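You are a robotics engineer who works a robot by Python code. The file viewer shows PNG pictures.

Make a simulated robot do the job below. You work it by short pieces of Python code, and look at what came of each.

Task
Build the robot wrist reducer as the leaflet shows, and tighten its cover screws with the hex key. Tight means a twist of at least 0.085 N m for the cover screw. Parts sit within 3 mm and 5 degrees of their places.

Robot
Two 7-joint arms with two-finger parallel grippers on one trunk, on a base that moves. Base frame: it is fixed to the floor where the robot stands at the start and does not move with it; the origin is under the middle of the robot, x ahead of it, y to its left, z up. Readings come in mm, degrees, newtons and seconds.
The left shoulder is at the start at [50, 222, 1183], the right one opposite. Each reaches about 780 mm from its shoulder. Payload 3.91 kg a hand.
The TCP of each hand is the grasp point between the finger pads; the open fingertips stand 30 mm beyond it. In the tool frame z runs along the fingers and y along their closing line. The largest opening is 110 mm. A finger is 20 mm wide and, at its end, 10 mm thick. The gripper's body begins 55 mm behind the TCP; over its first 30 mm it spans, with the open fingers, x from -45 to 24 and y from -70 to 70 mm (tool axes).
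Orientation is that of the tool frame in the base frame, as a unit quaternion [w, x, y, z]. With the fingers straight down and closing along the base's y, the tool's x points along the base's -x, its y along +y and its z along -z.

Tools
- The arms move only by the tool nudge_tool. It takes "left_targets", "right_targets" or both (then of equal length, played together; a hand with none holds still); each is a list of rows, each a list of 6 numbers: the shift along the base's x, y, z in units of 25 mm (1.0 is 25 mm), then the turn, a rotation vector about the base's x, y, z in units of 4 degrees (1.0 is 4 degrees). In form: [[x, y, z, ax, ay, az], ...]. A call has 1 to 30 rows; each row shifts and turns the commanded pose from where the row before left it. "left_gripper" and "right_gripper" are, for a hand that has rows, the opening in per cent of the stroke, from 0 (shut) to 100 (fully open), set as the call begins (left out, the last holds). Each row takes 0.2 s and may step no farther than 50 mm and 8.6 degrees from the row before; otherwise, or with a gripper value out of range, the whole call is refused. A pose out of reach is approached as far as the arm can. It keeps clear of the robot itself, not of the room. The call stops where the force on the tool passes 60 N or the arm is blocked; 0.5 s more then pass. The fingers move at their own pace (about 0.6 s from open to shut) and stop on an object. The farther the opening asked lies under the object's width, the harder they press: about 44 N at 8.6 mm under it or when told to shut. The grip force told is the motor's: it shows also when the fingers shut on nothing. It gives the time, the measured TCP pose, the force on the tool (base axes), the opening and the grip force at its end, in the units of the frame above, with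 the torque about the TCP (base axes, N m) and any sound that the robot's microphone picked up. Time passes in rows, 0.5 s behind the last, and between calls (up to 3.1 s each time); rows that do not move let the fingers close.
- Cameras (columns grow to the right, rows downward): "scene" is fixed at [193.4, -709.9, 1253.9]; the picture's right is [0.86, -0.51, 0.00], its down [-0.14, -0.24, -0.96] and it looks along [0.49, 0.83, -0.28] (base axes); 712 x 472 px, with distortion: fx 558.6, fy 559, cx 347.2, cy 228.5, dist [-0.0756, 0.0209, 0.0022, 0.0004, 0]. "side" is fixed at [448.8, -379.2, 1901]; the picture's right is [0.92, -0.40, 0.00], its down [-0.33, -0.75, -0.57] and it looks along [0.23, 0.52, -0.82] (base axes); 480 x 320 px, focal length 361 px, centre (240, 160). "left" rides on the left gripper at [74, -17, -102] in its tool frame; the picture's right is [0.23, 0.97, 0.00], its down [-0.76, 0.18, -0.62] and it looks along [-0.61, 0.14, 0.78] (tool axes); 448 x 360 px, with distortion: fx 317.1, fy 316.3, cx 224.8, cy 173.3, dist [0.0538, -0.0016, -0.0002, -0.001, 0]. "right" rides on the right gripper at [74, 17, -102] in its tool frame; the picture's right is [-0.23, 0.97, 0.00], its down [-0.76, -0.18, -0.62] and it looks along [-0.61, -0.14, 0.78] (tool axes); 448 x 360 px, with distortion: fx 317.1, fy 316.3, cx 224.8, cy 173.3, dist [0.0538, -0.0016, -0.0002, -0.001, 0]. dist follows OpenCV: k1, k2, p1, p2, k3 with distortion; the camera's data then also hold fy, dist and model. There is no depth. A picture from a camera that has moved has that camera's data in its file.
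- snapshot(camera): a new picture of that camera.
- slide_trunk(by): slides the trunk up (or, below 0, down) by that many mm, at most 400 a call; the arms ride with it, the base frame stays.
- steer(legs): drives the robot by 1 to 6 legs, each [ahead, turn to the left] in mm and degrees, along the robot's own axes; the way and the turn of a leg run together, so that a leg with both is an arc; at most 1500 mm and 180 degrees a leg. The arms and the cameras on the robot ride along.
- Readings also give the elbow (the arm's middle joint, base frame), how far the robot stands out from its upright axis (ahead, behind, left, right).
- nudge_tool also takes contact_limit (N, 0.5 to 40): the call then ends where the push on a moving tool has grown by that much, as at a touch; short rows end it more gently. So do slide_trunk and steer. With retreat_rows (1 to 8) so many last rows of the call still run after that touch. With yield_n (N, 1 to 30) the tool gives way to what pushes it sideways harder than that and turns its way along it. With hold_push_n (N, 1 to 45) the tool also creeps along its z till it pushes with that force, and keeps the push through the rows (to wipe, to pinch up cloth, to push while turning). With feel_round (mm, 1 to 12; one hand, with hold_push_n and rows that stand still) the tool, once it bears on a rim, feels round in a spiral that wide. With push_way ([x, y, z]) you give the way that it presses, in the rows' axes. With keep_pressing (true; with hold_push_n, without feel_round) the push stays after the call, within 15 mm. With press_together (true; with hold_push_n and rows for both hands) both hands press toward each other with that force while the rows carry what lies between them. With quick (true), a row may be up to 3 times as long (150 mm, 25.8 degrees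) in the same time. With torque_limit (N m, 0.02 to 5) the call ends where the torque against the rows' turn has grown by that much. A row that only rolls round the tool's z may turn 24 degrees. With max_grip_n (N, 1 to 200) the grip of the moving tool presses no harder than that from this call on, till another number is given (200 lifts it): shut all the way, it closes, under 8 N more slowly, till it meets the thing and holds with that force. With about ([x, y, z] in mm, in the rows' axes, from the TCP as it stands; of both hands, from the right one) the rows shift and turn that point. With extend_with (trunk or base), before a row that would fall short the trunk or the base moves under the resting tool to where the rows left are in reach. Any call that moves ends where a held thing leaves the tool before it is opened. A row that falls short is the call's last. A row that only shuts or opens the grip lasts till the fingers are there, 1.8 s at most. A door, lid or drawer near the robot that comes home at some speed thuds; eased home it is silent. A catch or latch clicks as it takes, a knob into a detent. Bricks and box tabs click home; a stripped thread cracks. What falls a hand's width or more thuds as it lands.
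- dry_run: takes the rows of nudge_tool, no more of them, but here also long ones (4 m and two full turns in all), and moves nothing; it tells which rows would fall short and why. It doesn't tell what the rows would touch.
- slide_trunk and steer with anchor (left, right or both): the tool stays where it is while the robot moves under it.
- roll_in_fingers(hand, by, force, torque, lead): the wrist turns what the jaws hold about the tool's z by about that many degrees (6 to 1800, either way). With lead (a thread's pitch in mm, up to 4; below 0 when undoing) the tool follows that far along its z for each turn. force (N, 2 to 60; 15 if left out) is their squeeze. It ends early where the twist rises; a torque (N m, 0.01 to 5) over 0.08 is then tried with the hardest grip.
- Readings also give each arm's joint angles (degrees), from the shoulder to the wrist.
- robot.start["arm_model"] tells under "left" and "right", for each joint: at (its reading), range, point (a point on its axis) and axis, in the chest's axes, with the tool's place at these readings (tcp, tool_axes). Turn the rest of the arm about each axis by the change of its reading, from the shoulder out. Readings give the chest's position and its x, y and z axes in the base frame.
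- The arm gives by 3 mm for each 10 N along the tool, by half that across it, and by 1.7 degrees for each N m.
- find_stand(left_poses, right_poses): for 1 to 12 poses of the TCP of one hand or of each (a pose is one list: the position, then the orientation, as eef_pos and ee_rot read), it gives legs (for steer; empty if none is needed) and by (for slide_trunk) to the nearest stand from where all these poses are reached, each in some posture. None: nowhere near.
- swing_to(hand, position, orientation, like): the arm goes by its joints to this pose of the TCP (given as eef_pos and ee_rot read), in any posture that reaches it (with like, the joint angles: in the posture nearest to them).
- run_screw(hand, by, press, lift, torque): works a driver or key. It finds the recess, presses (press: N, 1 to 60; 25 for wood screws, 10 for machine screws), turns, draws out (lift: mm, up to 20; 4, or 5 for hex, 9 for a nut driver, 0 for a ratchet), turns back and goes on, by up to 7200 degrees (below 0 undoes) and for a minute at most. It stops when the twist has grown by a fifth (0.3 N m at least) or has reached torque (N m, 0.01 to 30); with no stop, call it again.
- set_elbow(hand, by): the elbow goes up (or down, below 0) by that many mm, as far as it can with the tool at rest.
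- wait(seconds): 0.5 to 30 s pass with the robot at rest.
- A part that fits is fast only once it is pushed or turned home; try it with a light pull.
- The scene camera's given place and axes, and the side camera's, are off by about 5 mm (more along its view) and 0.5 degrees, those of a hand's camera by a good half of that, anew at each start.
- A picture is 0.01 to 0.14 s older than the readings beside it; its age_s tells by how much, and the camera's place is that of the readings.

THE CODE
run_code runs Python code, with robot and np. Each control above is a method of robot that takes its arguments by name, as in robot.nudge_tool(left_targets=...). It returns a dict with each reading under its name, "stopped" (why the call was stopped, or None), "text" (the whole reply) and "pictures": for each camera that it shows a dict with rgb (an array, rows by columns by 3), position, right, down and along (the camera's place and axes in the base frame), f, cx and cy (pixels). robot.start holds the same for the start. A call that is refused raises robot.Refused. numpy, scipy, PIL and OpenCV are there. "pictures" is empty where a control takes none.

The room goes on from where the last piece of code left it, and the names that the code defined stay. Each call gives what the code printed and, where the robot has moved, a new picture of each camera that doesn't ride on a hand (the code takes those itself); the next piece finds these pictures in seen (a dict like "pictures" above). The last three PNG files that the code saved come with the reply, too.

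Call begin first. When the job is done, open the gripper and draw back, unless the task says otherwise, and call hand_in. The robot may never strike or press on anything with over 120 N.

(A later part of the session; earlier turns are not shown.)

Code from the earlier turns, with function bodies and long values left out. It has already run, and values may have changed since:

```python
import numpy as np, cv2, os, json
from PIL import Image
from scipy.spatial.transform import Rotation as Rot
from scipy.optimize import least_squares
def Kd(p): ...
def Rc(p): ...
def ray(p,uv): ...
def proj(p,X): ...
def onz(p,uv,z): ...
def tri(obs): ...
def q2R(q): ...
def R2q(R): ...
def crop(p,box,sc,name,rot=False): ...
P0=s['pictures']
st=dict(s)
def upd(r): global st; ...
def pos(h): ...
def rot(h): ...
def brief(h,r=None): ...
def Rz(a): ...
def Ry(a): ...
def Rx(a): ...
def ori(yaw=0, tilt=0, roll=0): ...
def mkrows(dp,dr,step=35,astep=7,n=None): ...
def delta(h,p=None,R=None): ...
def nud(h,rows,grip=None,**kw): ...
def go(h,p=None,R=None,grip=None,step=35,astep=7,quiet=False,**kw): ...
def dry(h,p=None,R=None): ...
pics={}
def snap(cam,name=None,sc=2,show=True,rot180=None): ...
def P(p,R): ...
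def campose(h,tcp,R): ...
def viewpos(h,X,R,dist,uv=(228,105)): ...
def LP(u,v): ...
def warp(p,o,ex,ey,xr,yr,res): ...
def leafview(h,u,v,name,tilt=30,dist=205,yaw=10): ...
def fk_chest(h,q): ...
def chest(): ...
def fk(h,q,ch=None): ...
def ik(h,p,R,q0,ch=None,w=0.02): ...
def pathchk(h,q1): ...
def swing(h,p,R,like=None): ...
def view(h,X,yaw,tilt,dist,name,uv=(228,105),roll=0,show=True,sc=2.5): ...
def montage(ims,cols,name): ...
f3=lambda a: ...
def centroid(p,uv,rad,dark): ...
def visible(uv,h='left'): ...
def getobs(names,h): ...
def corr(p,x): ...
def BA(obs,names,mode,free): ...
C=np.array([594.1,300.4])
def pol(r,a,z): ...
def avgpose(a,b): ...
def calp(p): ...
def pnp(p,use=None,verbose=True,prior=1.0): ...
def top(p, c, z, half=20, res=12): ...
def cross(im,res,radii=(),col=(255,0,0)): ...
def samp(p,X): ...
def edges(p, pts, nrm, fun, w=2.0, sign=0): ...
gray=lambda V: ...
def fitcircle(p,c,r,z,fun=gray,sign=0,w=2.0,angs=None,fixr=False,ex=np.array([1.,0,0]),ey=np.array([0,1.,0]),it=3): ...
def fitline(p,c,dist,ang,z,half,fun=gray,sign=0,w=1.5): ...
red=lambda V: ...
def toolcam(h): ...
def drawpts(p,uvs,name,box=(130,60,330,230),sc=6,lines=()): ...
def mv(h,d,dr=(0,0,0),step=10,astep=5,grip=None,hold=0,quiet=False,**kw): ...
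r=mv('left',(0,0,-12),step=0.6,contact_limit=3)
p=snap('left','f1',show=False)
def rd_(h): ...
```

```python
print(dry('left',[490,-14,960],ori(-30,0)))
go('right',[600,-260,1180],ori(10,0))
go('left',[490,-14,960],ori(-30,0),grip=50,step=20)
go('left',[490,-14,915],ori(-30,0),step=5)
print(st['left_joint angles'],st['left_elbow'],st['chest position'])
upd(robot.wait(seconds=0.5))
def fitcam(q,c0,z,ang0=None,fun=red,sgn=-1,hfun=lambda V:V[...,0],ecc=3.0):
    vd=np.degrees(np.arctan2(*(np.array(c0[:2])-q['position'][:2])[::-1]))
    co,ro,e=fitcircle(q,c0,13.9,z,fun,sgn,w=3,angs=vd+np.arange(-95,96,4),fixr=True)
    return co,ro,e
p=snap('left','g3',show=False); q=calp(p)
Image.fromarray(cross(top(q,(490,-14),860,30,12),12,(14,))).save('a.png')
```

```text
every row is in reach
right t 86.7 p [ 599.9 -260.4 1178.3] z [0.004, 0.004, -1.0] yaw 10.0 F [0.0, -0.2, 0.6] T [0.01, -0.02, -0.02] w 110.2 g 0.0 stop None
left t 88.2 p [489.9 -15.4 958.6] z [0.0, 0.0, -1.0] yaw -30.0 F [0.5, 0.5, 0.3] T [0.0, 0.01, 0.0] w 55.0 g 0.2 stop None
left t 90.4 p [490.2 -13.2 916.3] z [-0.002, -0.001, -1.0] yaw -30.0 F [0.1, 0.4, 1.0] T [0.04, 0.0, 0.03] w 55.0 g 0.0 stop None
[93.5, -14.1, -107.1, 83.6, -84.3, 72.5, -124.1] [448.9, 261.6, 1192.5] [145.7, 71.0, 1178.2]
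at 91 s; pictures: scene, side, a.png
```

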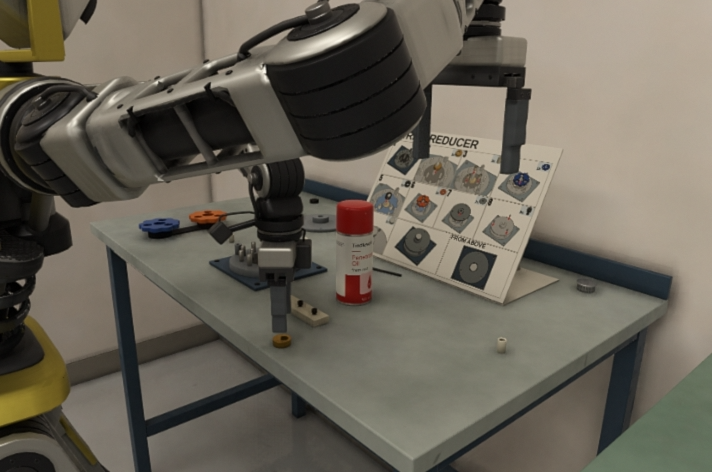

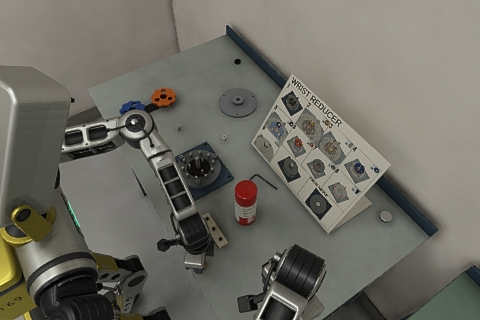

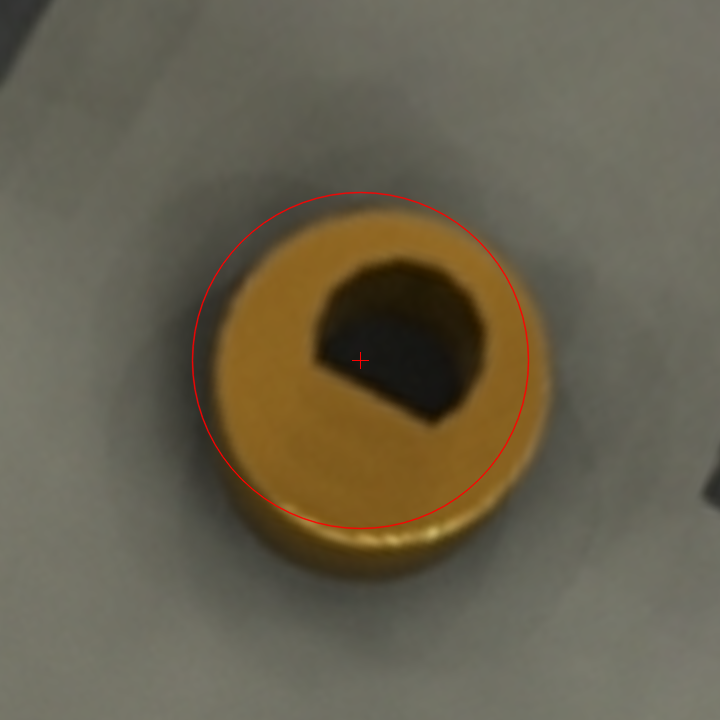

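```python
co,ro,e=fitcam(q,(488.5,-16),860); ch,rh,e2=fitcircle(q,(491.3,-17.3),7.1,860,lambda V:V[...,0],1,w=1.5,angs=np.arange(-150,95,4))
fl=fitline(q,ch,4.7,152,860,3.8,lambda V:V[...,0],1); print(co,ch,rh,fl)
go('left',[co[0],co[1],900],ori(fl[1]-180,0),step=2,astep=1,contact_limit=3)
go('left',[co[0],co[1],882],ori(fl[1]-180,0),step=1.2,astep=1,contact_limit=3)
upd(robot.wait(seconds=0.5))
p=snap('left','g4',show=False); drawpts(p,[proj(toolcam('left'),[0,0,22])],'a.png'); print(fitcam(calp(p),co,860),pos('left'))
```

```text
[488.56 -15.83] [491.25 -17.31] 7.086990476488935 (np.float64(4.6165568765169676), np.float64(151.0638773900297))
left t 93.1 p [487.1 -17.4 898.2] z [0.003, 0.005, -1.0] yaw -29.0 F [0.3, 0.4, -0.2] T [-0.03, 0.01, 0.0] w 55.0 g 0.1 stop None
left t 96.3 p [489.5 -15.6 881.8] z [-0.003, -0.003, -1.0] yaw -29.0 F [-0.3, -0.7, 0.4] T [-0.02, -0.01, 0.05] w 55.0 g 0.0 stop None
(array([487.97, -15.95]), 13.9, np.float64(0.11100738120676912)) [489.5 -15.8 881.9]
at 97 s; pictures: scene, side, a.png
```

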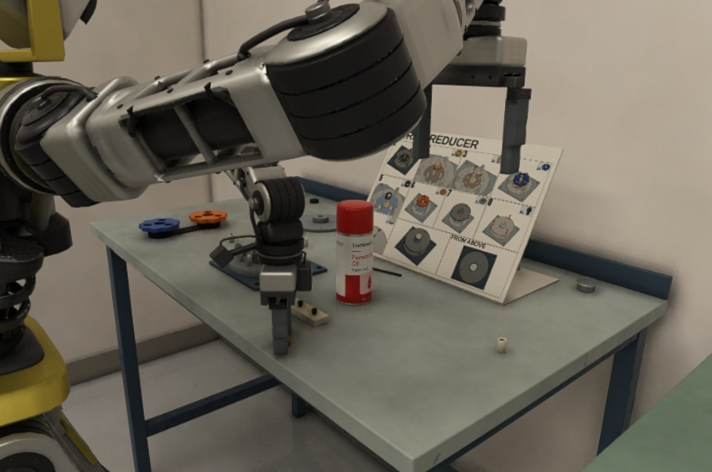

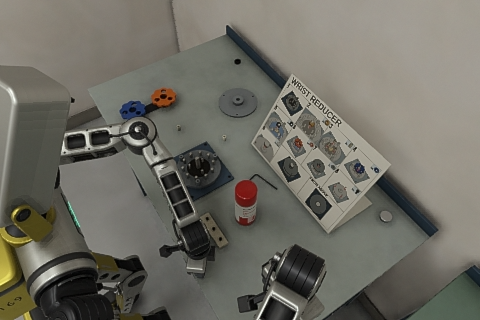

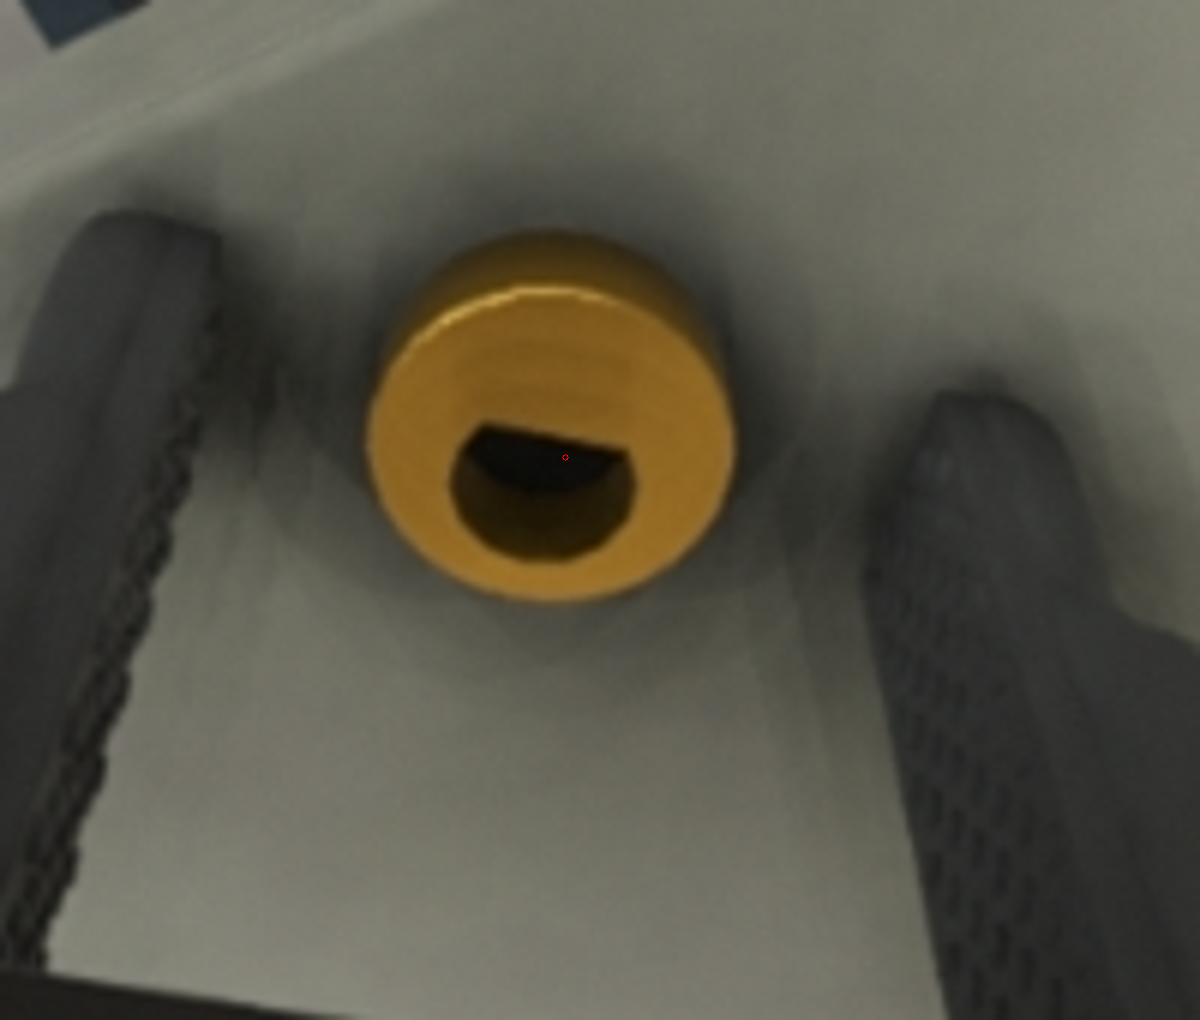

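```python
def grip(h,pct,force=None,n=3):
    kw={} if force is None else dict(max_grip_n=force)
    r=nud(h,[[0]*6]*n,pct,**kw); brief(h); return r
grip('left',0,20,n=8)
p=snap('left','g5',show=False); print('top z in tool',pos('left')[2]-860)
mv('left',(0,0,30),step=3)
p=snap('left','g6',show=False)
montage([drawpts(pics[n],[proj(toolcam('left'),[0,0,22])],None,sc=4) for n in('g5','g6')],2,'a.png')
```

```text
left t 100.0 p [489.5 -15.8 882.1] z [-0.003, -0.003, -1.0] yaw -29.0 F [0.9, -0.1, 0.6] T [-0.01, 0.02, -0.02] w 27.0 g 16.7 stop None
top z in tool 22.100000000000023
left t 102.4 p [488.4 -13.5 912.1] z [-0.003, -0.003, -1.0] yaw -29.0 F [-0.5, 0.7, -0.1] T [0.0, 0.02, -0.04] w 27.0 g 17.0 stop None
at 102 s; pictures: scene, side, a.png
```

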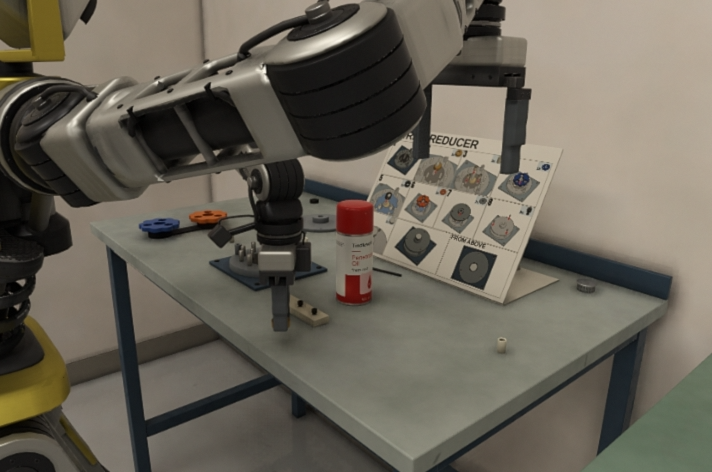

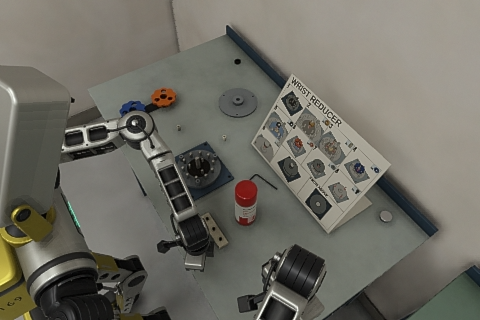

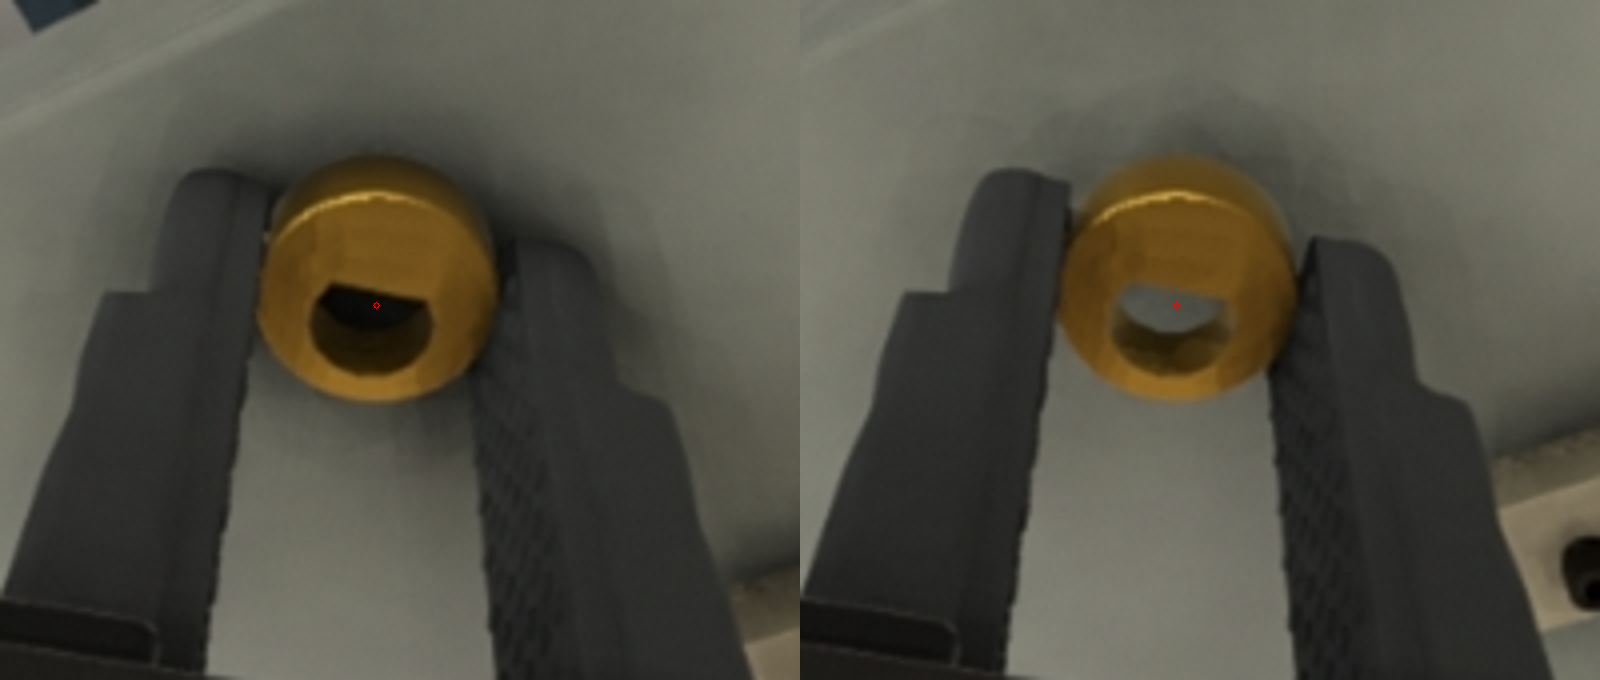

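```python
def tc(p):
    q=toolcam(p['cam']); q['rgb']=p['rgb']; return q
T5=tc(pics['g5'])
co,ro,e=fitcircle(T5,(1.4,0),14,22.1,red,-1,angs=np.arange(100,261,4)); print(co,ro,e)
ch,rh,e2=fitcircle(T5,(-1.6,0),7.1,22.1,lambda V:V[...,0],1,w=1.5,angs=np.arange(55,306,4)); fl=fitline(T5,ch,4.7,0,22.1,3.8,lambda V:V[...,0],1); print(ch,rh,e2,fl)
held=np.r_[ch,32.1]; heldang=fl[1]
def toolpose(q,h):
    T=toolcam(h); R=Rc(q).T@Rc(T); return q['position']-R@T['position'],R
go('left',[490,-14,1000],None,step=20)
go('left',[500,200,1000],ori(20,0),step=25)
go('left',[594,300,990],ori(99.25,0),step=25)
upd(robot.wait(seconds=0.5))
def where(h,name,held,use=None,ang=0,**kw):
    p=snap(h,name,show=False); q=pnp(p,use,**kw); t,R=toolpose(q,h); X=t+R@held
    d=R@np.array([np.cos(np.radians(ang)),np.sin(np.radians(ang)),0])
    print('tcp',t,'read',pos(h),'held',X,'tilt',np.degrees(R[:2,2]),'dir %.2f'%np.degrees(np.arctan2(d[1],d[0])))
    return q,t,R,X,np.degrees(np.arctan2(d[1],d[0]))
q,t,R,X,a=where('left','w',held,ang=heldang)
drawpts(q,[o[2] for o in q['ob']],'a.png',box=(60,0,400,240),sc=4);
```

```text
[-0.06 -0.01] 13.748515257677191 0.12453500195917755
[-2.96  0.  ] 7.136828002566805 0.08196994820564196 (np.float64(4.652041403286435), np.float64(-0.06920058084228768))
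left t 103.8 p [ 488.5  -15.1 1000.4] z [-0.003, -0.003, -1.0] yaw -29.0 F [-0.8, 0.1, -0.7] T [-0.02, -0.01, -0.01] w 27.0 g 17.1 stop None
left t 105.9 p [ 499.1  201.6 1000.9] z [0.006, 0.003, -1.0] yaw 20.1 F [0.5, -0.3, -0.4] T [0.01, 0.0, 0.01] w 27.0 g 16.5 stop None
left t 108.8 p [597.7 298.7 990.2] z [0.0, -0.006, -1.0] yaw 99.4 F [-0.2, 0.1, -0.5] T [0.03, 0.01, 0.01] w 27.0 g 16.6 stop None
pnp n 10 med 0.10 corr [ 0.59  0.16  0.16  0.02 -0.07 -0.01] dworld [-0.63 -0.02 -0.03]
tcp [595.82 298.27 989.11] read [597.5 298.5 990. ] held [595.3  301.01 957.  ] tilt [-0.08 -0.32] dir -80.80
at 109 s; pictures: scene, side, a.png
```

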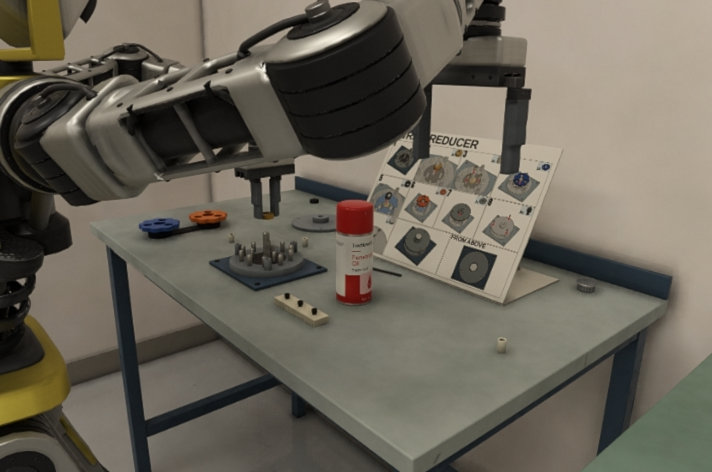

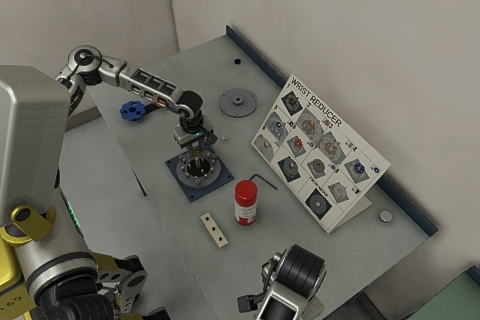

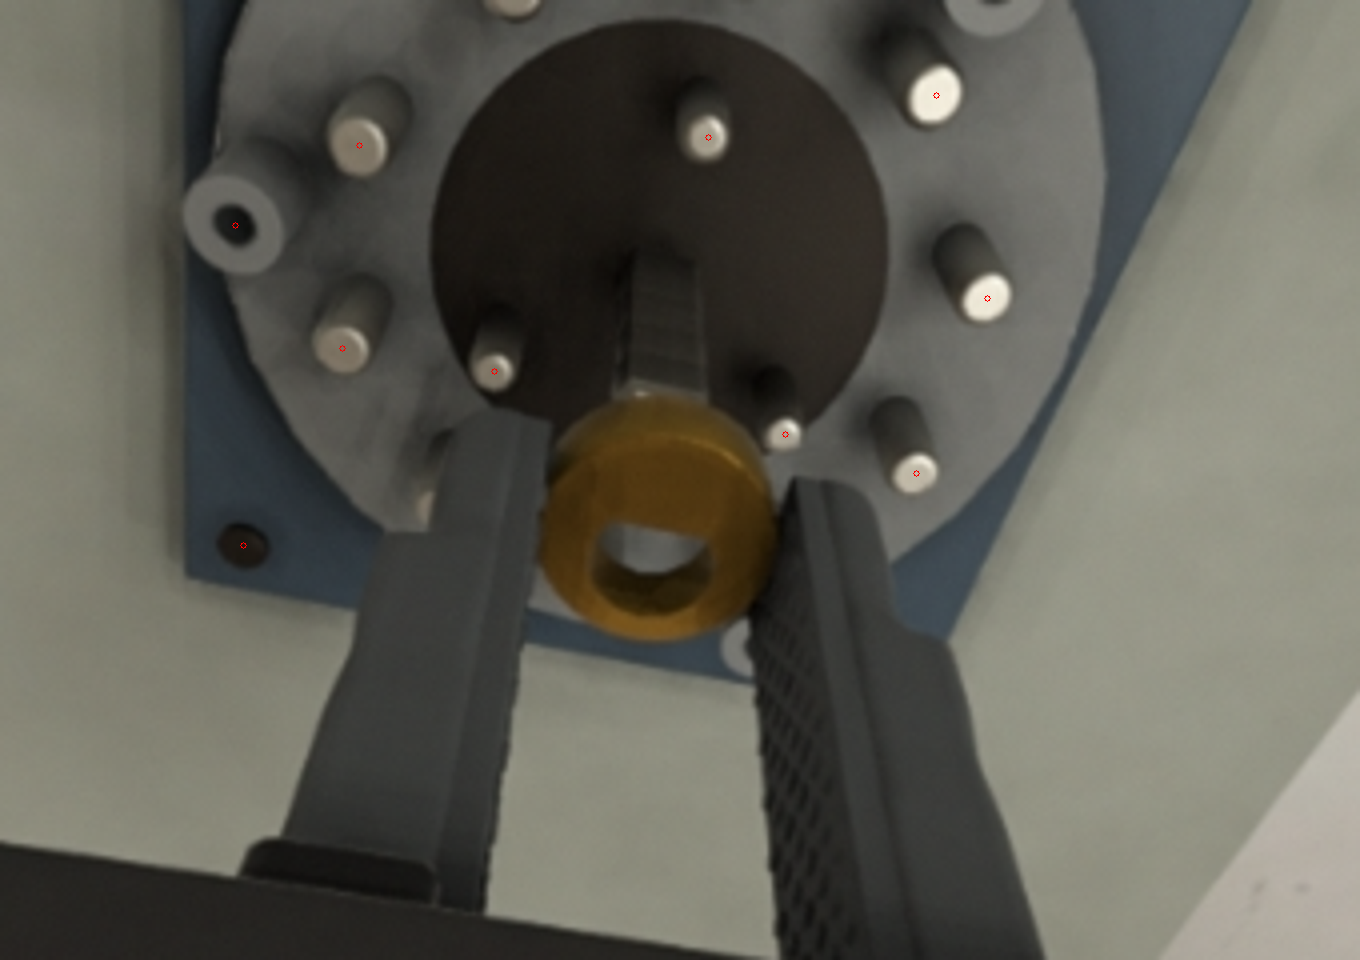

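```python
def servo(h,held,tgt,ang=None,hang=0,use=None,n=4,tol=.25,step=2,level=True,Rt=None,**kw):
    for i in range(n+1):
        q,t,R,X,a=where(h,'w',held,use,hang,**kw)
        d=np.array(tgt)-X; dr=np.zeros(3)
        if ang is not None: dr[2]=(ang-a+180)%360-180
        if level:
            tl=np.degrees(np.cross(R[:,2],[0,0,-1.]))
            if np.linalg.norm(tl)>.35: dr+=tl
        if (np.linalg.norm(d[:2])<tol and abs(d[2])<1 and abs(dr[2])<.6) or i==n: break
        r=mv(h,d,dr,step=step,astep=1,hold=2,quiet=True,contact_limit=3,about=[float(v) for v in R@held])
        if r['stopped']: print(r['stopped']); break
    return q,t,R,X,a
q,t,R,X,a=servo('left',held,[C[0],C[1],933],-80.75,heldang)
drawpts(q,[o[2] for o in q['ob']],'a.png',box=(60,0,400,240),sc=4);
```

```text
pnp n 10 med 0.10 corr [ 0.58  0.16  0.16  0.02 -0.08 -0.01] dworld [-0.63 -0.01 -0.03]
tcp [595.82 298.28 989.11] read [597.5 298.5 990. ] held [595.3  301.02 957.  ] tilt [-0.08 -0.32] dir -80.80
pnp n 9 med 0.14 corr [-0.34  0.28 -0.49  0.04  0.02  0.01] dworld [0.35 0.05 0.56]
tcp [594.42 298.25 965.63] read [594.3 297.2 965.6] held [593.94 301.02 933.52] tilt [-0.03 -0.28] dir -80.84
pnp n 9 med 0.11 corr [-0.13  0.32 -0.4   0.03  0.07  0.02] dworld [0.12 0.05 0.52]
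tcp [594.31 298.31 965.47] read [594.3 297.2 965.5] held [593.85 301.08 933.35] tilt [ 0.01 -0.28] dir -80.87
pnp n 9 med 0.17 corr [ 0.17 -0.02 -1.14  0.05  0.04 -0.05] dworld [ 0.12 -0.73  0.88]
tcp [595.21 297.9  965.38] read [595.7 298.1 964.6] held [594.74 300.65 933.26] tilt [-0.01 -0.29] dir -80.85
pnp n 10 med 0.10 corr [-0.01  0.36 -0.56 -0.01 -0.03 -0.01] dworld [ 0.04 -0.06  0.66]
tcp [594.91 297.03 965.56] read [594.6 296.9 964.8] held [594.41 299.73 933.44] tilt [-0.04 -0.38] dir -80.80
at 115 s; pictures: scene, side, a.png
```

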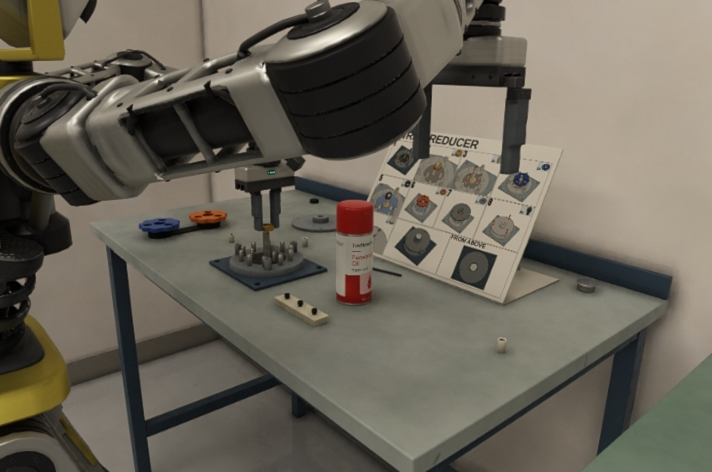

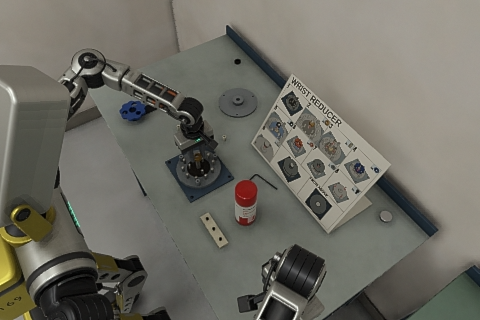

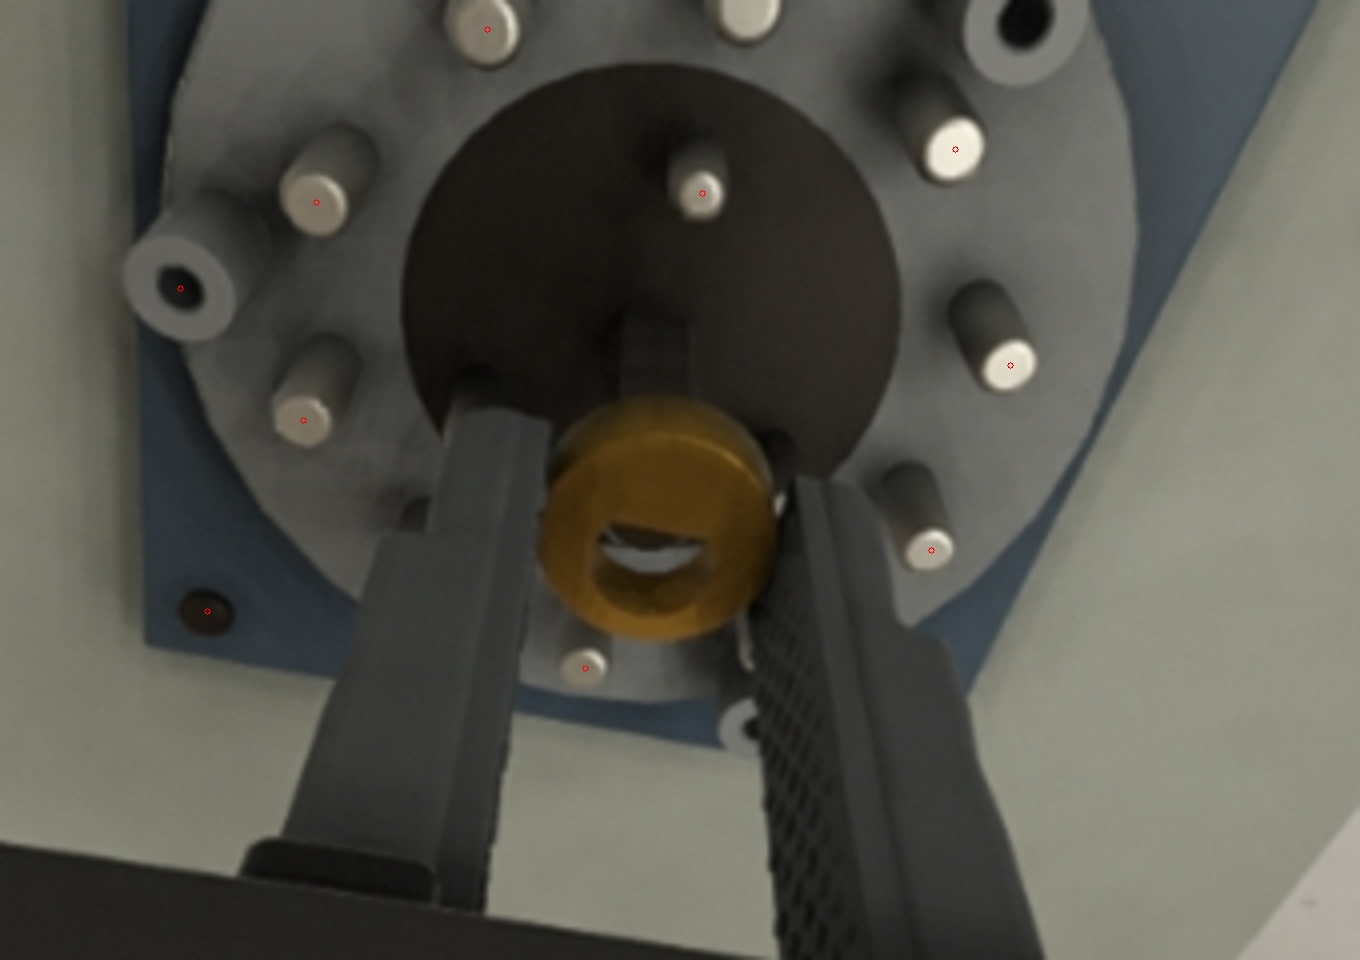

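```python
mv('left',(-0.15,0.3,-12),step=0.6,contact_limit=5,hold=2)
q,t,R,X,a=where('left','w',held,ang=heldang)
drawpts(q,[o[2] for o in q['ob']],'a.png',box=(60,0,400,240),sc=4);
```

```text
left t 119.6 p [594.9 297.9 953.4] z [0.0, -0.003, -1.0] yaw 99.2 F [0.9, 3.1, 2.2] T [0.05, -0.06, -0.03] w 27.0 g 16.8 stop None
pnp n 11 med 0.12 corr [ 0.06  0.17 -0.64 -0.03  0.08  0.03] dworld [ 0.04 -0.27  0.6 ]
tcp [594.36 297.8  952.84] read [594.9 297.9 953.4] held [593.95 300.61 920.73] tilt [ 0.11 -0.2 ] dir -80.81
at 120 s; pictures: scene, side, a.png
```

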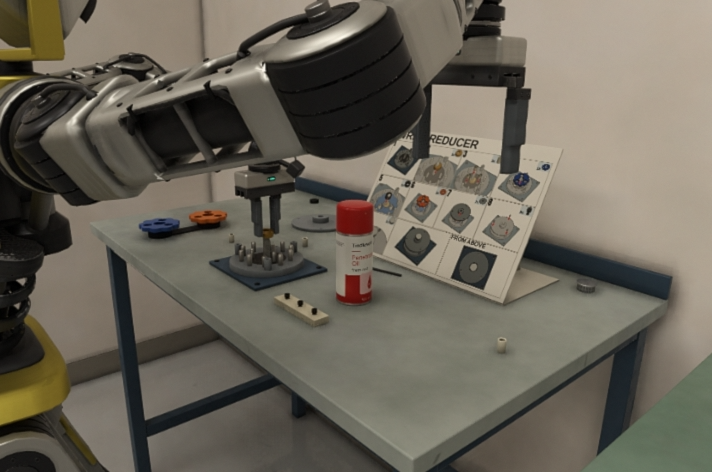

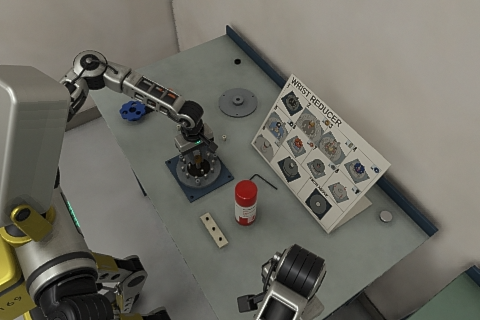

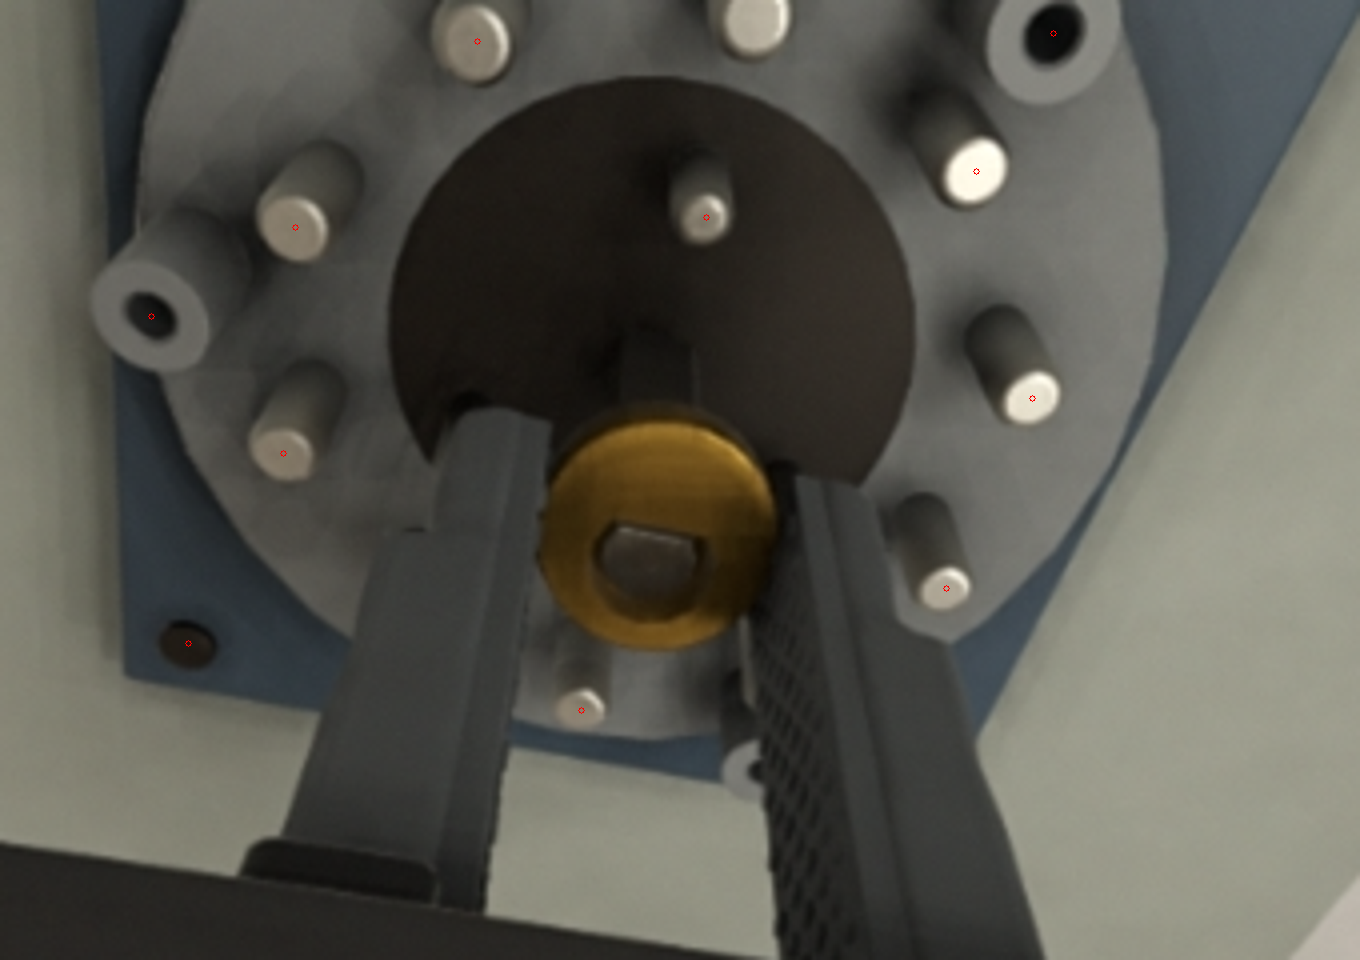

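```python
def fitring3d(q,c,Rm,r,fun,sign,angs,w=2.0,free=(0,2,4),it=4):
    c=np.array(c,float);A=np.radians(angs); Rm=np.array(Rm,float)
    for k in range(it):
        n=np.c_[np.cos(A),np.sin(A),0*A]@Rm.T; pts=c+r*n; d,sg=edges(q,pts,n,fun,w if k==0 else 1.0,sign); U=proj(q,pts+d[:,None]*n); V=ray(q,U)
        def un(x):
            y=np.zeros(6);y[list(free)]=x; return c+y[:3],Rot.from_rotvec(np.radians(y[3:])).as_matrix()@Rm
        def f(x):
            c2,R2=un(x); nn=R2[:,2]; t=((c2-q['position'])@nn)/(V@nn); E=q['position']+V*t[:,None]; return np.linalg.norm(E-c2,axis=1)-r
        o=least_squares(f,np.zeros(len(free)),loss='cauchy',f_scale=.15); c,Rm=un(o.x)
    return c,Rm,np.median(abs(o.fun))
def circ(c,Rm,r): A=np.radians(np.arange(0,361,5)); return np.array(c)+r*np.c_[np.cos(A),np.sin(A),0*A]@np.array(Rm).T
T=tc(pics['w'])
c2,R2,e=fitring3d(T,(0,0,22.1),Ry(-12),13.75,red,-1,np.r_[-50:51:4,130:231:4,60,70,80,100,110,120,240,250,260,280,290,300],free=(0,1,2,4))
print(c2,Rot.from_matrix(R2).as_rotvec(degrees=True),e)
drawpts(T,[],'a.png',box=(170,85,280,180),sc=10,lines=[proj(T,circ(c2,R2,13.75)),proj(T,circ(c2-2.95*R2[:,0],R2,7.14)),proj(q,circ([C[0],C[1],929.5],np.eye(3),5.5))])
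crop(seen['scene'],(245,205,295,260),16,'b.png')
```

```text
[ 0.09  0.19 22.97] [  0.   -14.15   0.  ] 0.10829699799578751
at 120 s; pictures: a.png, b.png
```

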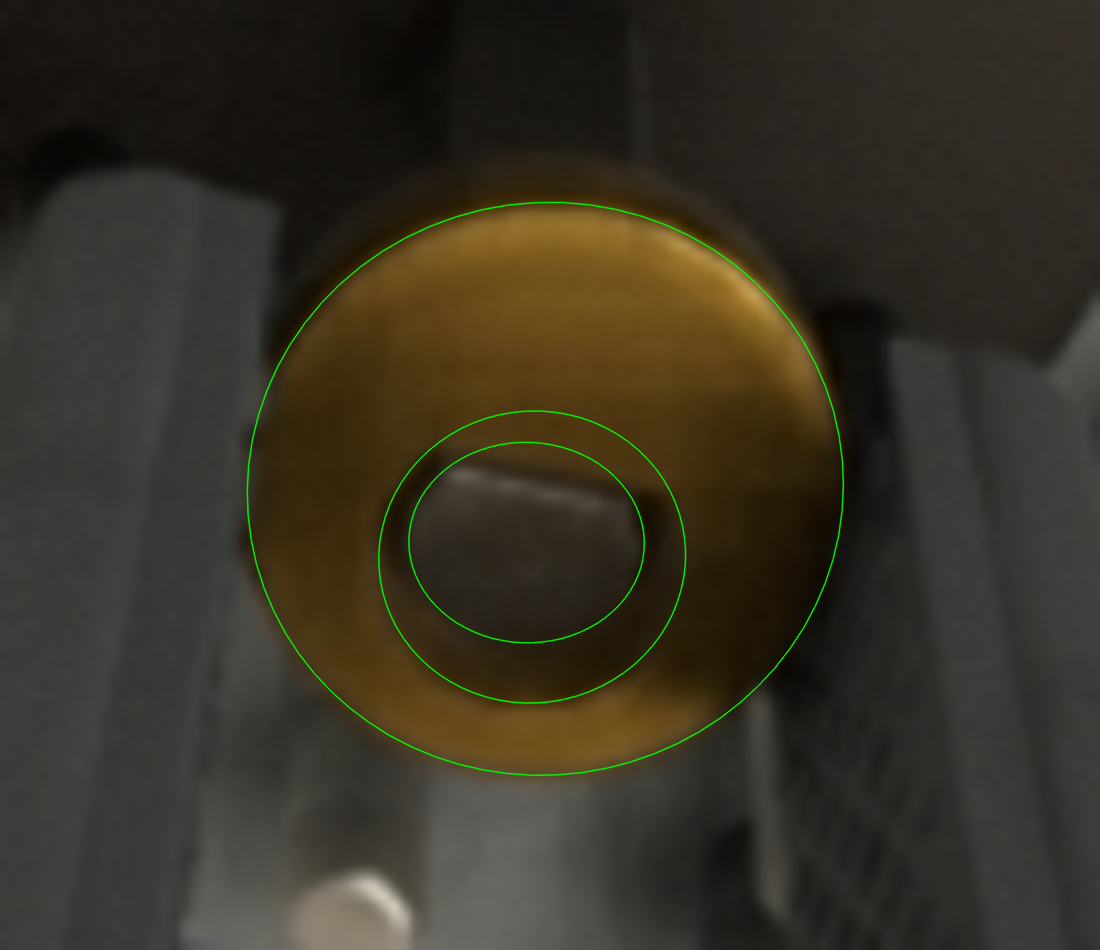

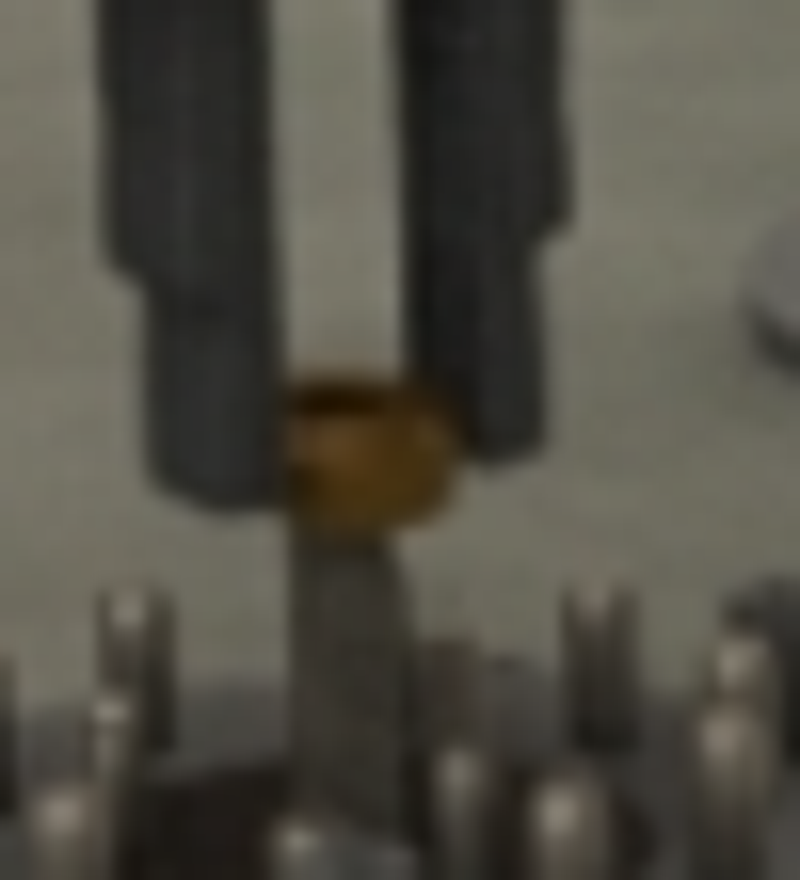

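```python
mv('left',(0.1,0.5,0),step=0.3,hold=3)
mv('left',(0,0,-5),step=0.5,contact_limit=6,hold=3)
q,t,R,X,a=where('left','w',held,ang=heldang)
T=tc(pics['w'])
drawpts(T,[],'a.png',box=(170,85,280,180),sc=8,lines=[proj(T,circ((0,0,22.1),np.eye(3),13.75))]);
```

```text
left t 120.7 p [595.1 298.  953. ] z [-0.004, -0.002, -1.0] yaw 99.2 F [-1.7, 2.0, 2.0] T [0.05, 0.06, -0.02] w 27.0 g 17.1 stop None
left t 123.1 p [595.7 296.1 950.3] z [-0.003, -0.003, -1.0] yaw 99.5 F [0.3, 1.2, -0.2] T [-0.05, 0.04, -0.06] w 27.0 g 16.9 stop stopped in row 9 (left hand): the force on the tool changed by as much as was asked; the commanded pose now lies on the row's line, as far along as the tool got
pnp n 11 med 0.08 corr [-0.11  1.32 -0.56 -0.03  0.02  0.02] dworld [-0.16  0.68  1.26]
tcp [594.5  297.66 951.34] read [595.7 296.1 950.3] held [594.   300.42 919.22] tilt [-0.02 -0.28] dir -80.55
at 123 s; pictures: scene, side, a.png
```

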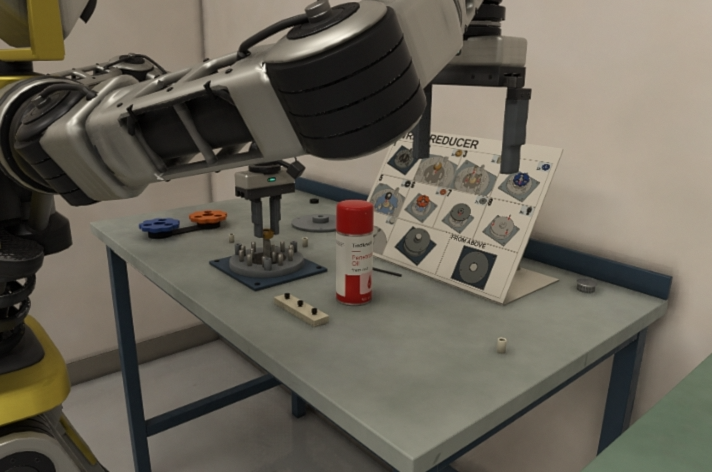

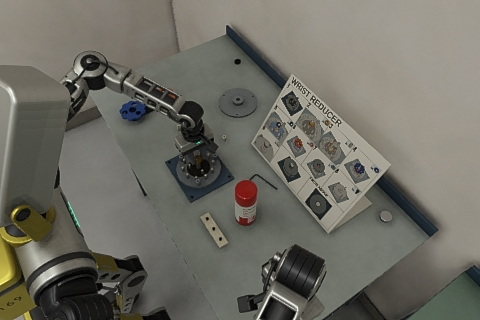

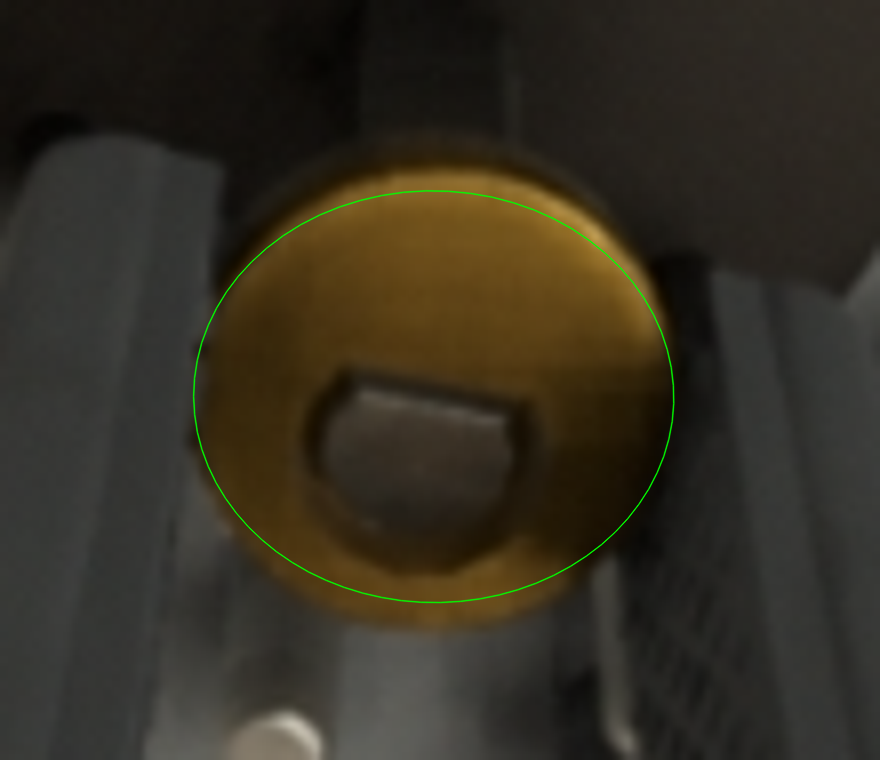

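```python
mv('left',(0,0,2),step=0.5,hold=2)
a1=drawpts(snap('left'),[],None,box=(150,55,310,190),sc=5)
grip('left',28.5,n=5)
a2=drawpts(snap('left','w',show=False),[],None,box=(150,55,310,190),sc=5); print(st['text'])
montage([a1,a2],2,'a.png')
```

```text
left t 124.3 p [595.7 296.3 952.9] z [-0.003, -0.003, -1.0] yaw 99.7 F [-0.1, -0.7, -0.2] T [-0.03, 0.04, 0.03] w 27.0 g 16.7 stop None
left t 125.7 p [595.5 296.1 952.5] z [-0.003, -0.003, -1.0] yaw 99.7 F [-0.4, 0.3, 0.1] T [0.04, -0.02, 0.01] w 31.7 g 0.1 stop None
clock: 125.7
left_eef_pos: [595.5, 296.1, 952.5]
left_ee_rot: [0.002, 0.764, -0.645, 0.0]
left_force: [-0.4, 0.3, 0.1]
left_mean force: [-0.02, -0.22, 0.0]
left_ft_torque: [0.04, -0.02, 0.01]
left_grip_width: 31.7
left_grasp_force: 0.1
left_joint angles: [102.3, 30.6, -114.6, 90.1, -78.7, 71.9, -35.4]
left_elbow: [388.2, 479.3, 1227.1]
right_eef_pos: [598.7, -259.9, 1179.2]
right_ee_rot: [-0.001, -0.087, 0.996, -0.001]
right_force: [0.4, -0.3, 0.2]
right_mean force: [-0.03, -0.01, 0.2]
right_ft_torque: [0.02, -0.01, -0.02]
right_grip_width: 110.2
right_grasp_force: 0.1
right_joint angles: [125.0, 71.5, -97.0, 94.0, -76.6, 115.3, -154.8]
right_elbow: [378.0, -392.7, 1244.4]
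left joints allow a turn about the tool's z of: [130.0, -220.0]
trunk travel left (down, up): [-422.0, 61.0]
robot x, y, heading: [144.6, 74.0, 10.3]
stands out: [539.0, 293.0, 430.0, 557.0]
chest position: [146.4, 70.3, 1179.1]
chest axes: [[0.9836, 0.1802, 0.0], [-0.1802, 0.9836, 0.0], [0.0, 0.0, 1.0]]
at 126 s; pictures: scene, side, a.png
```

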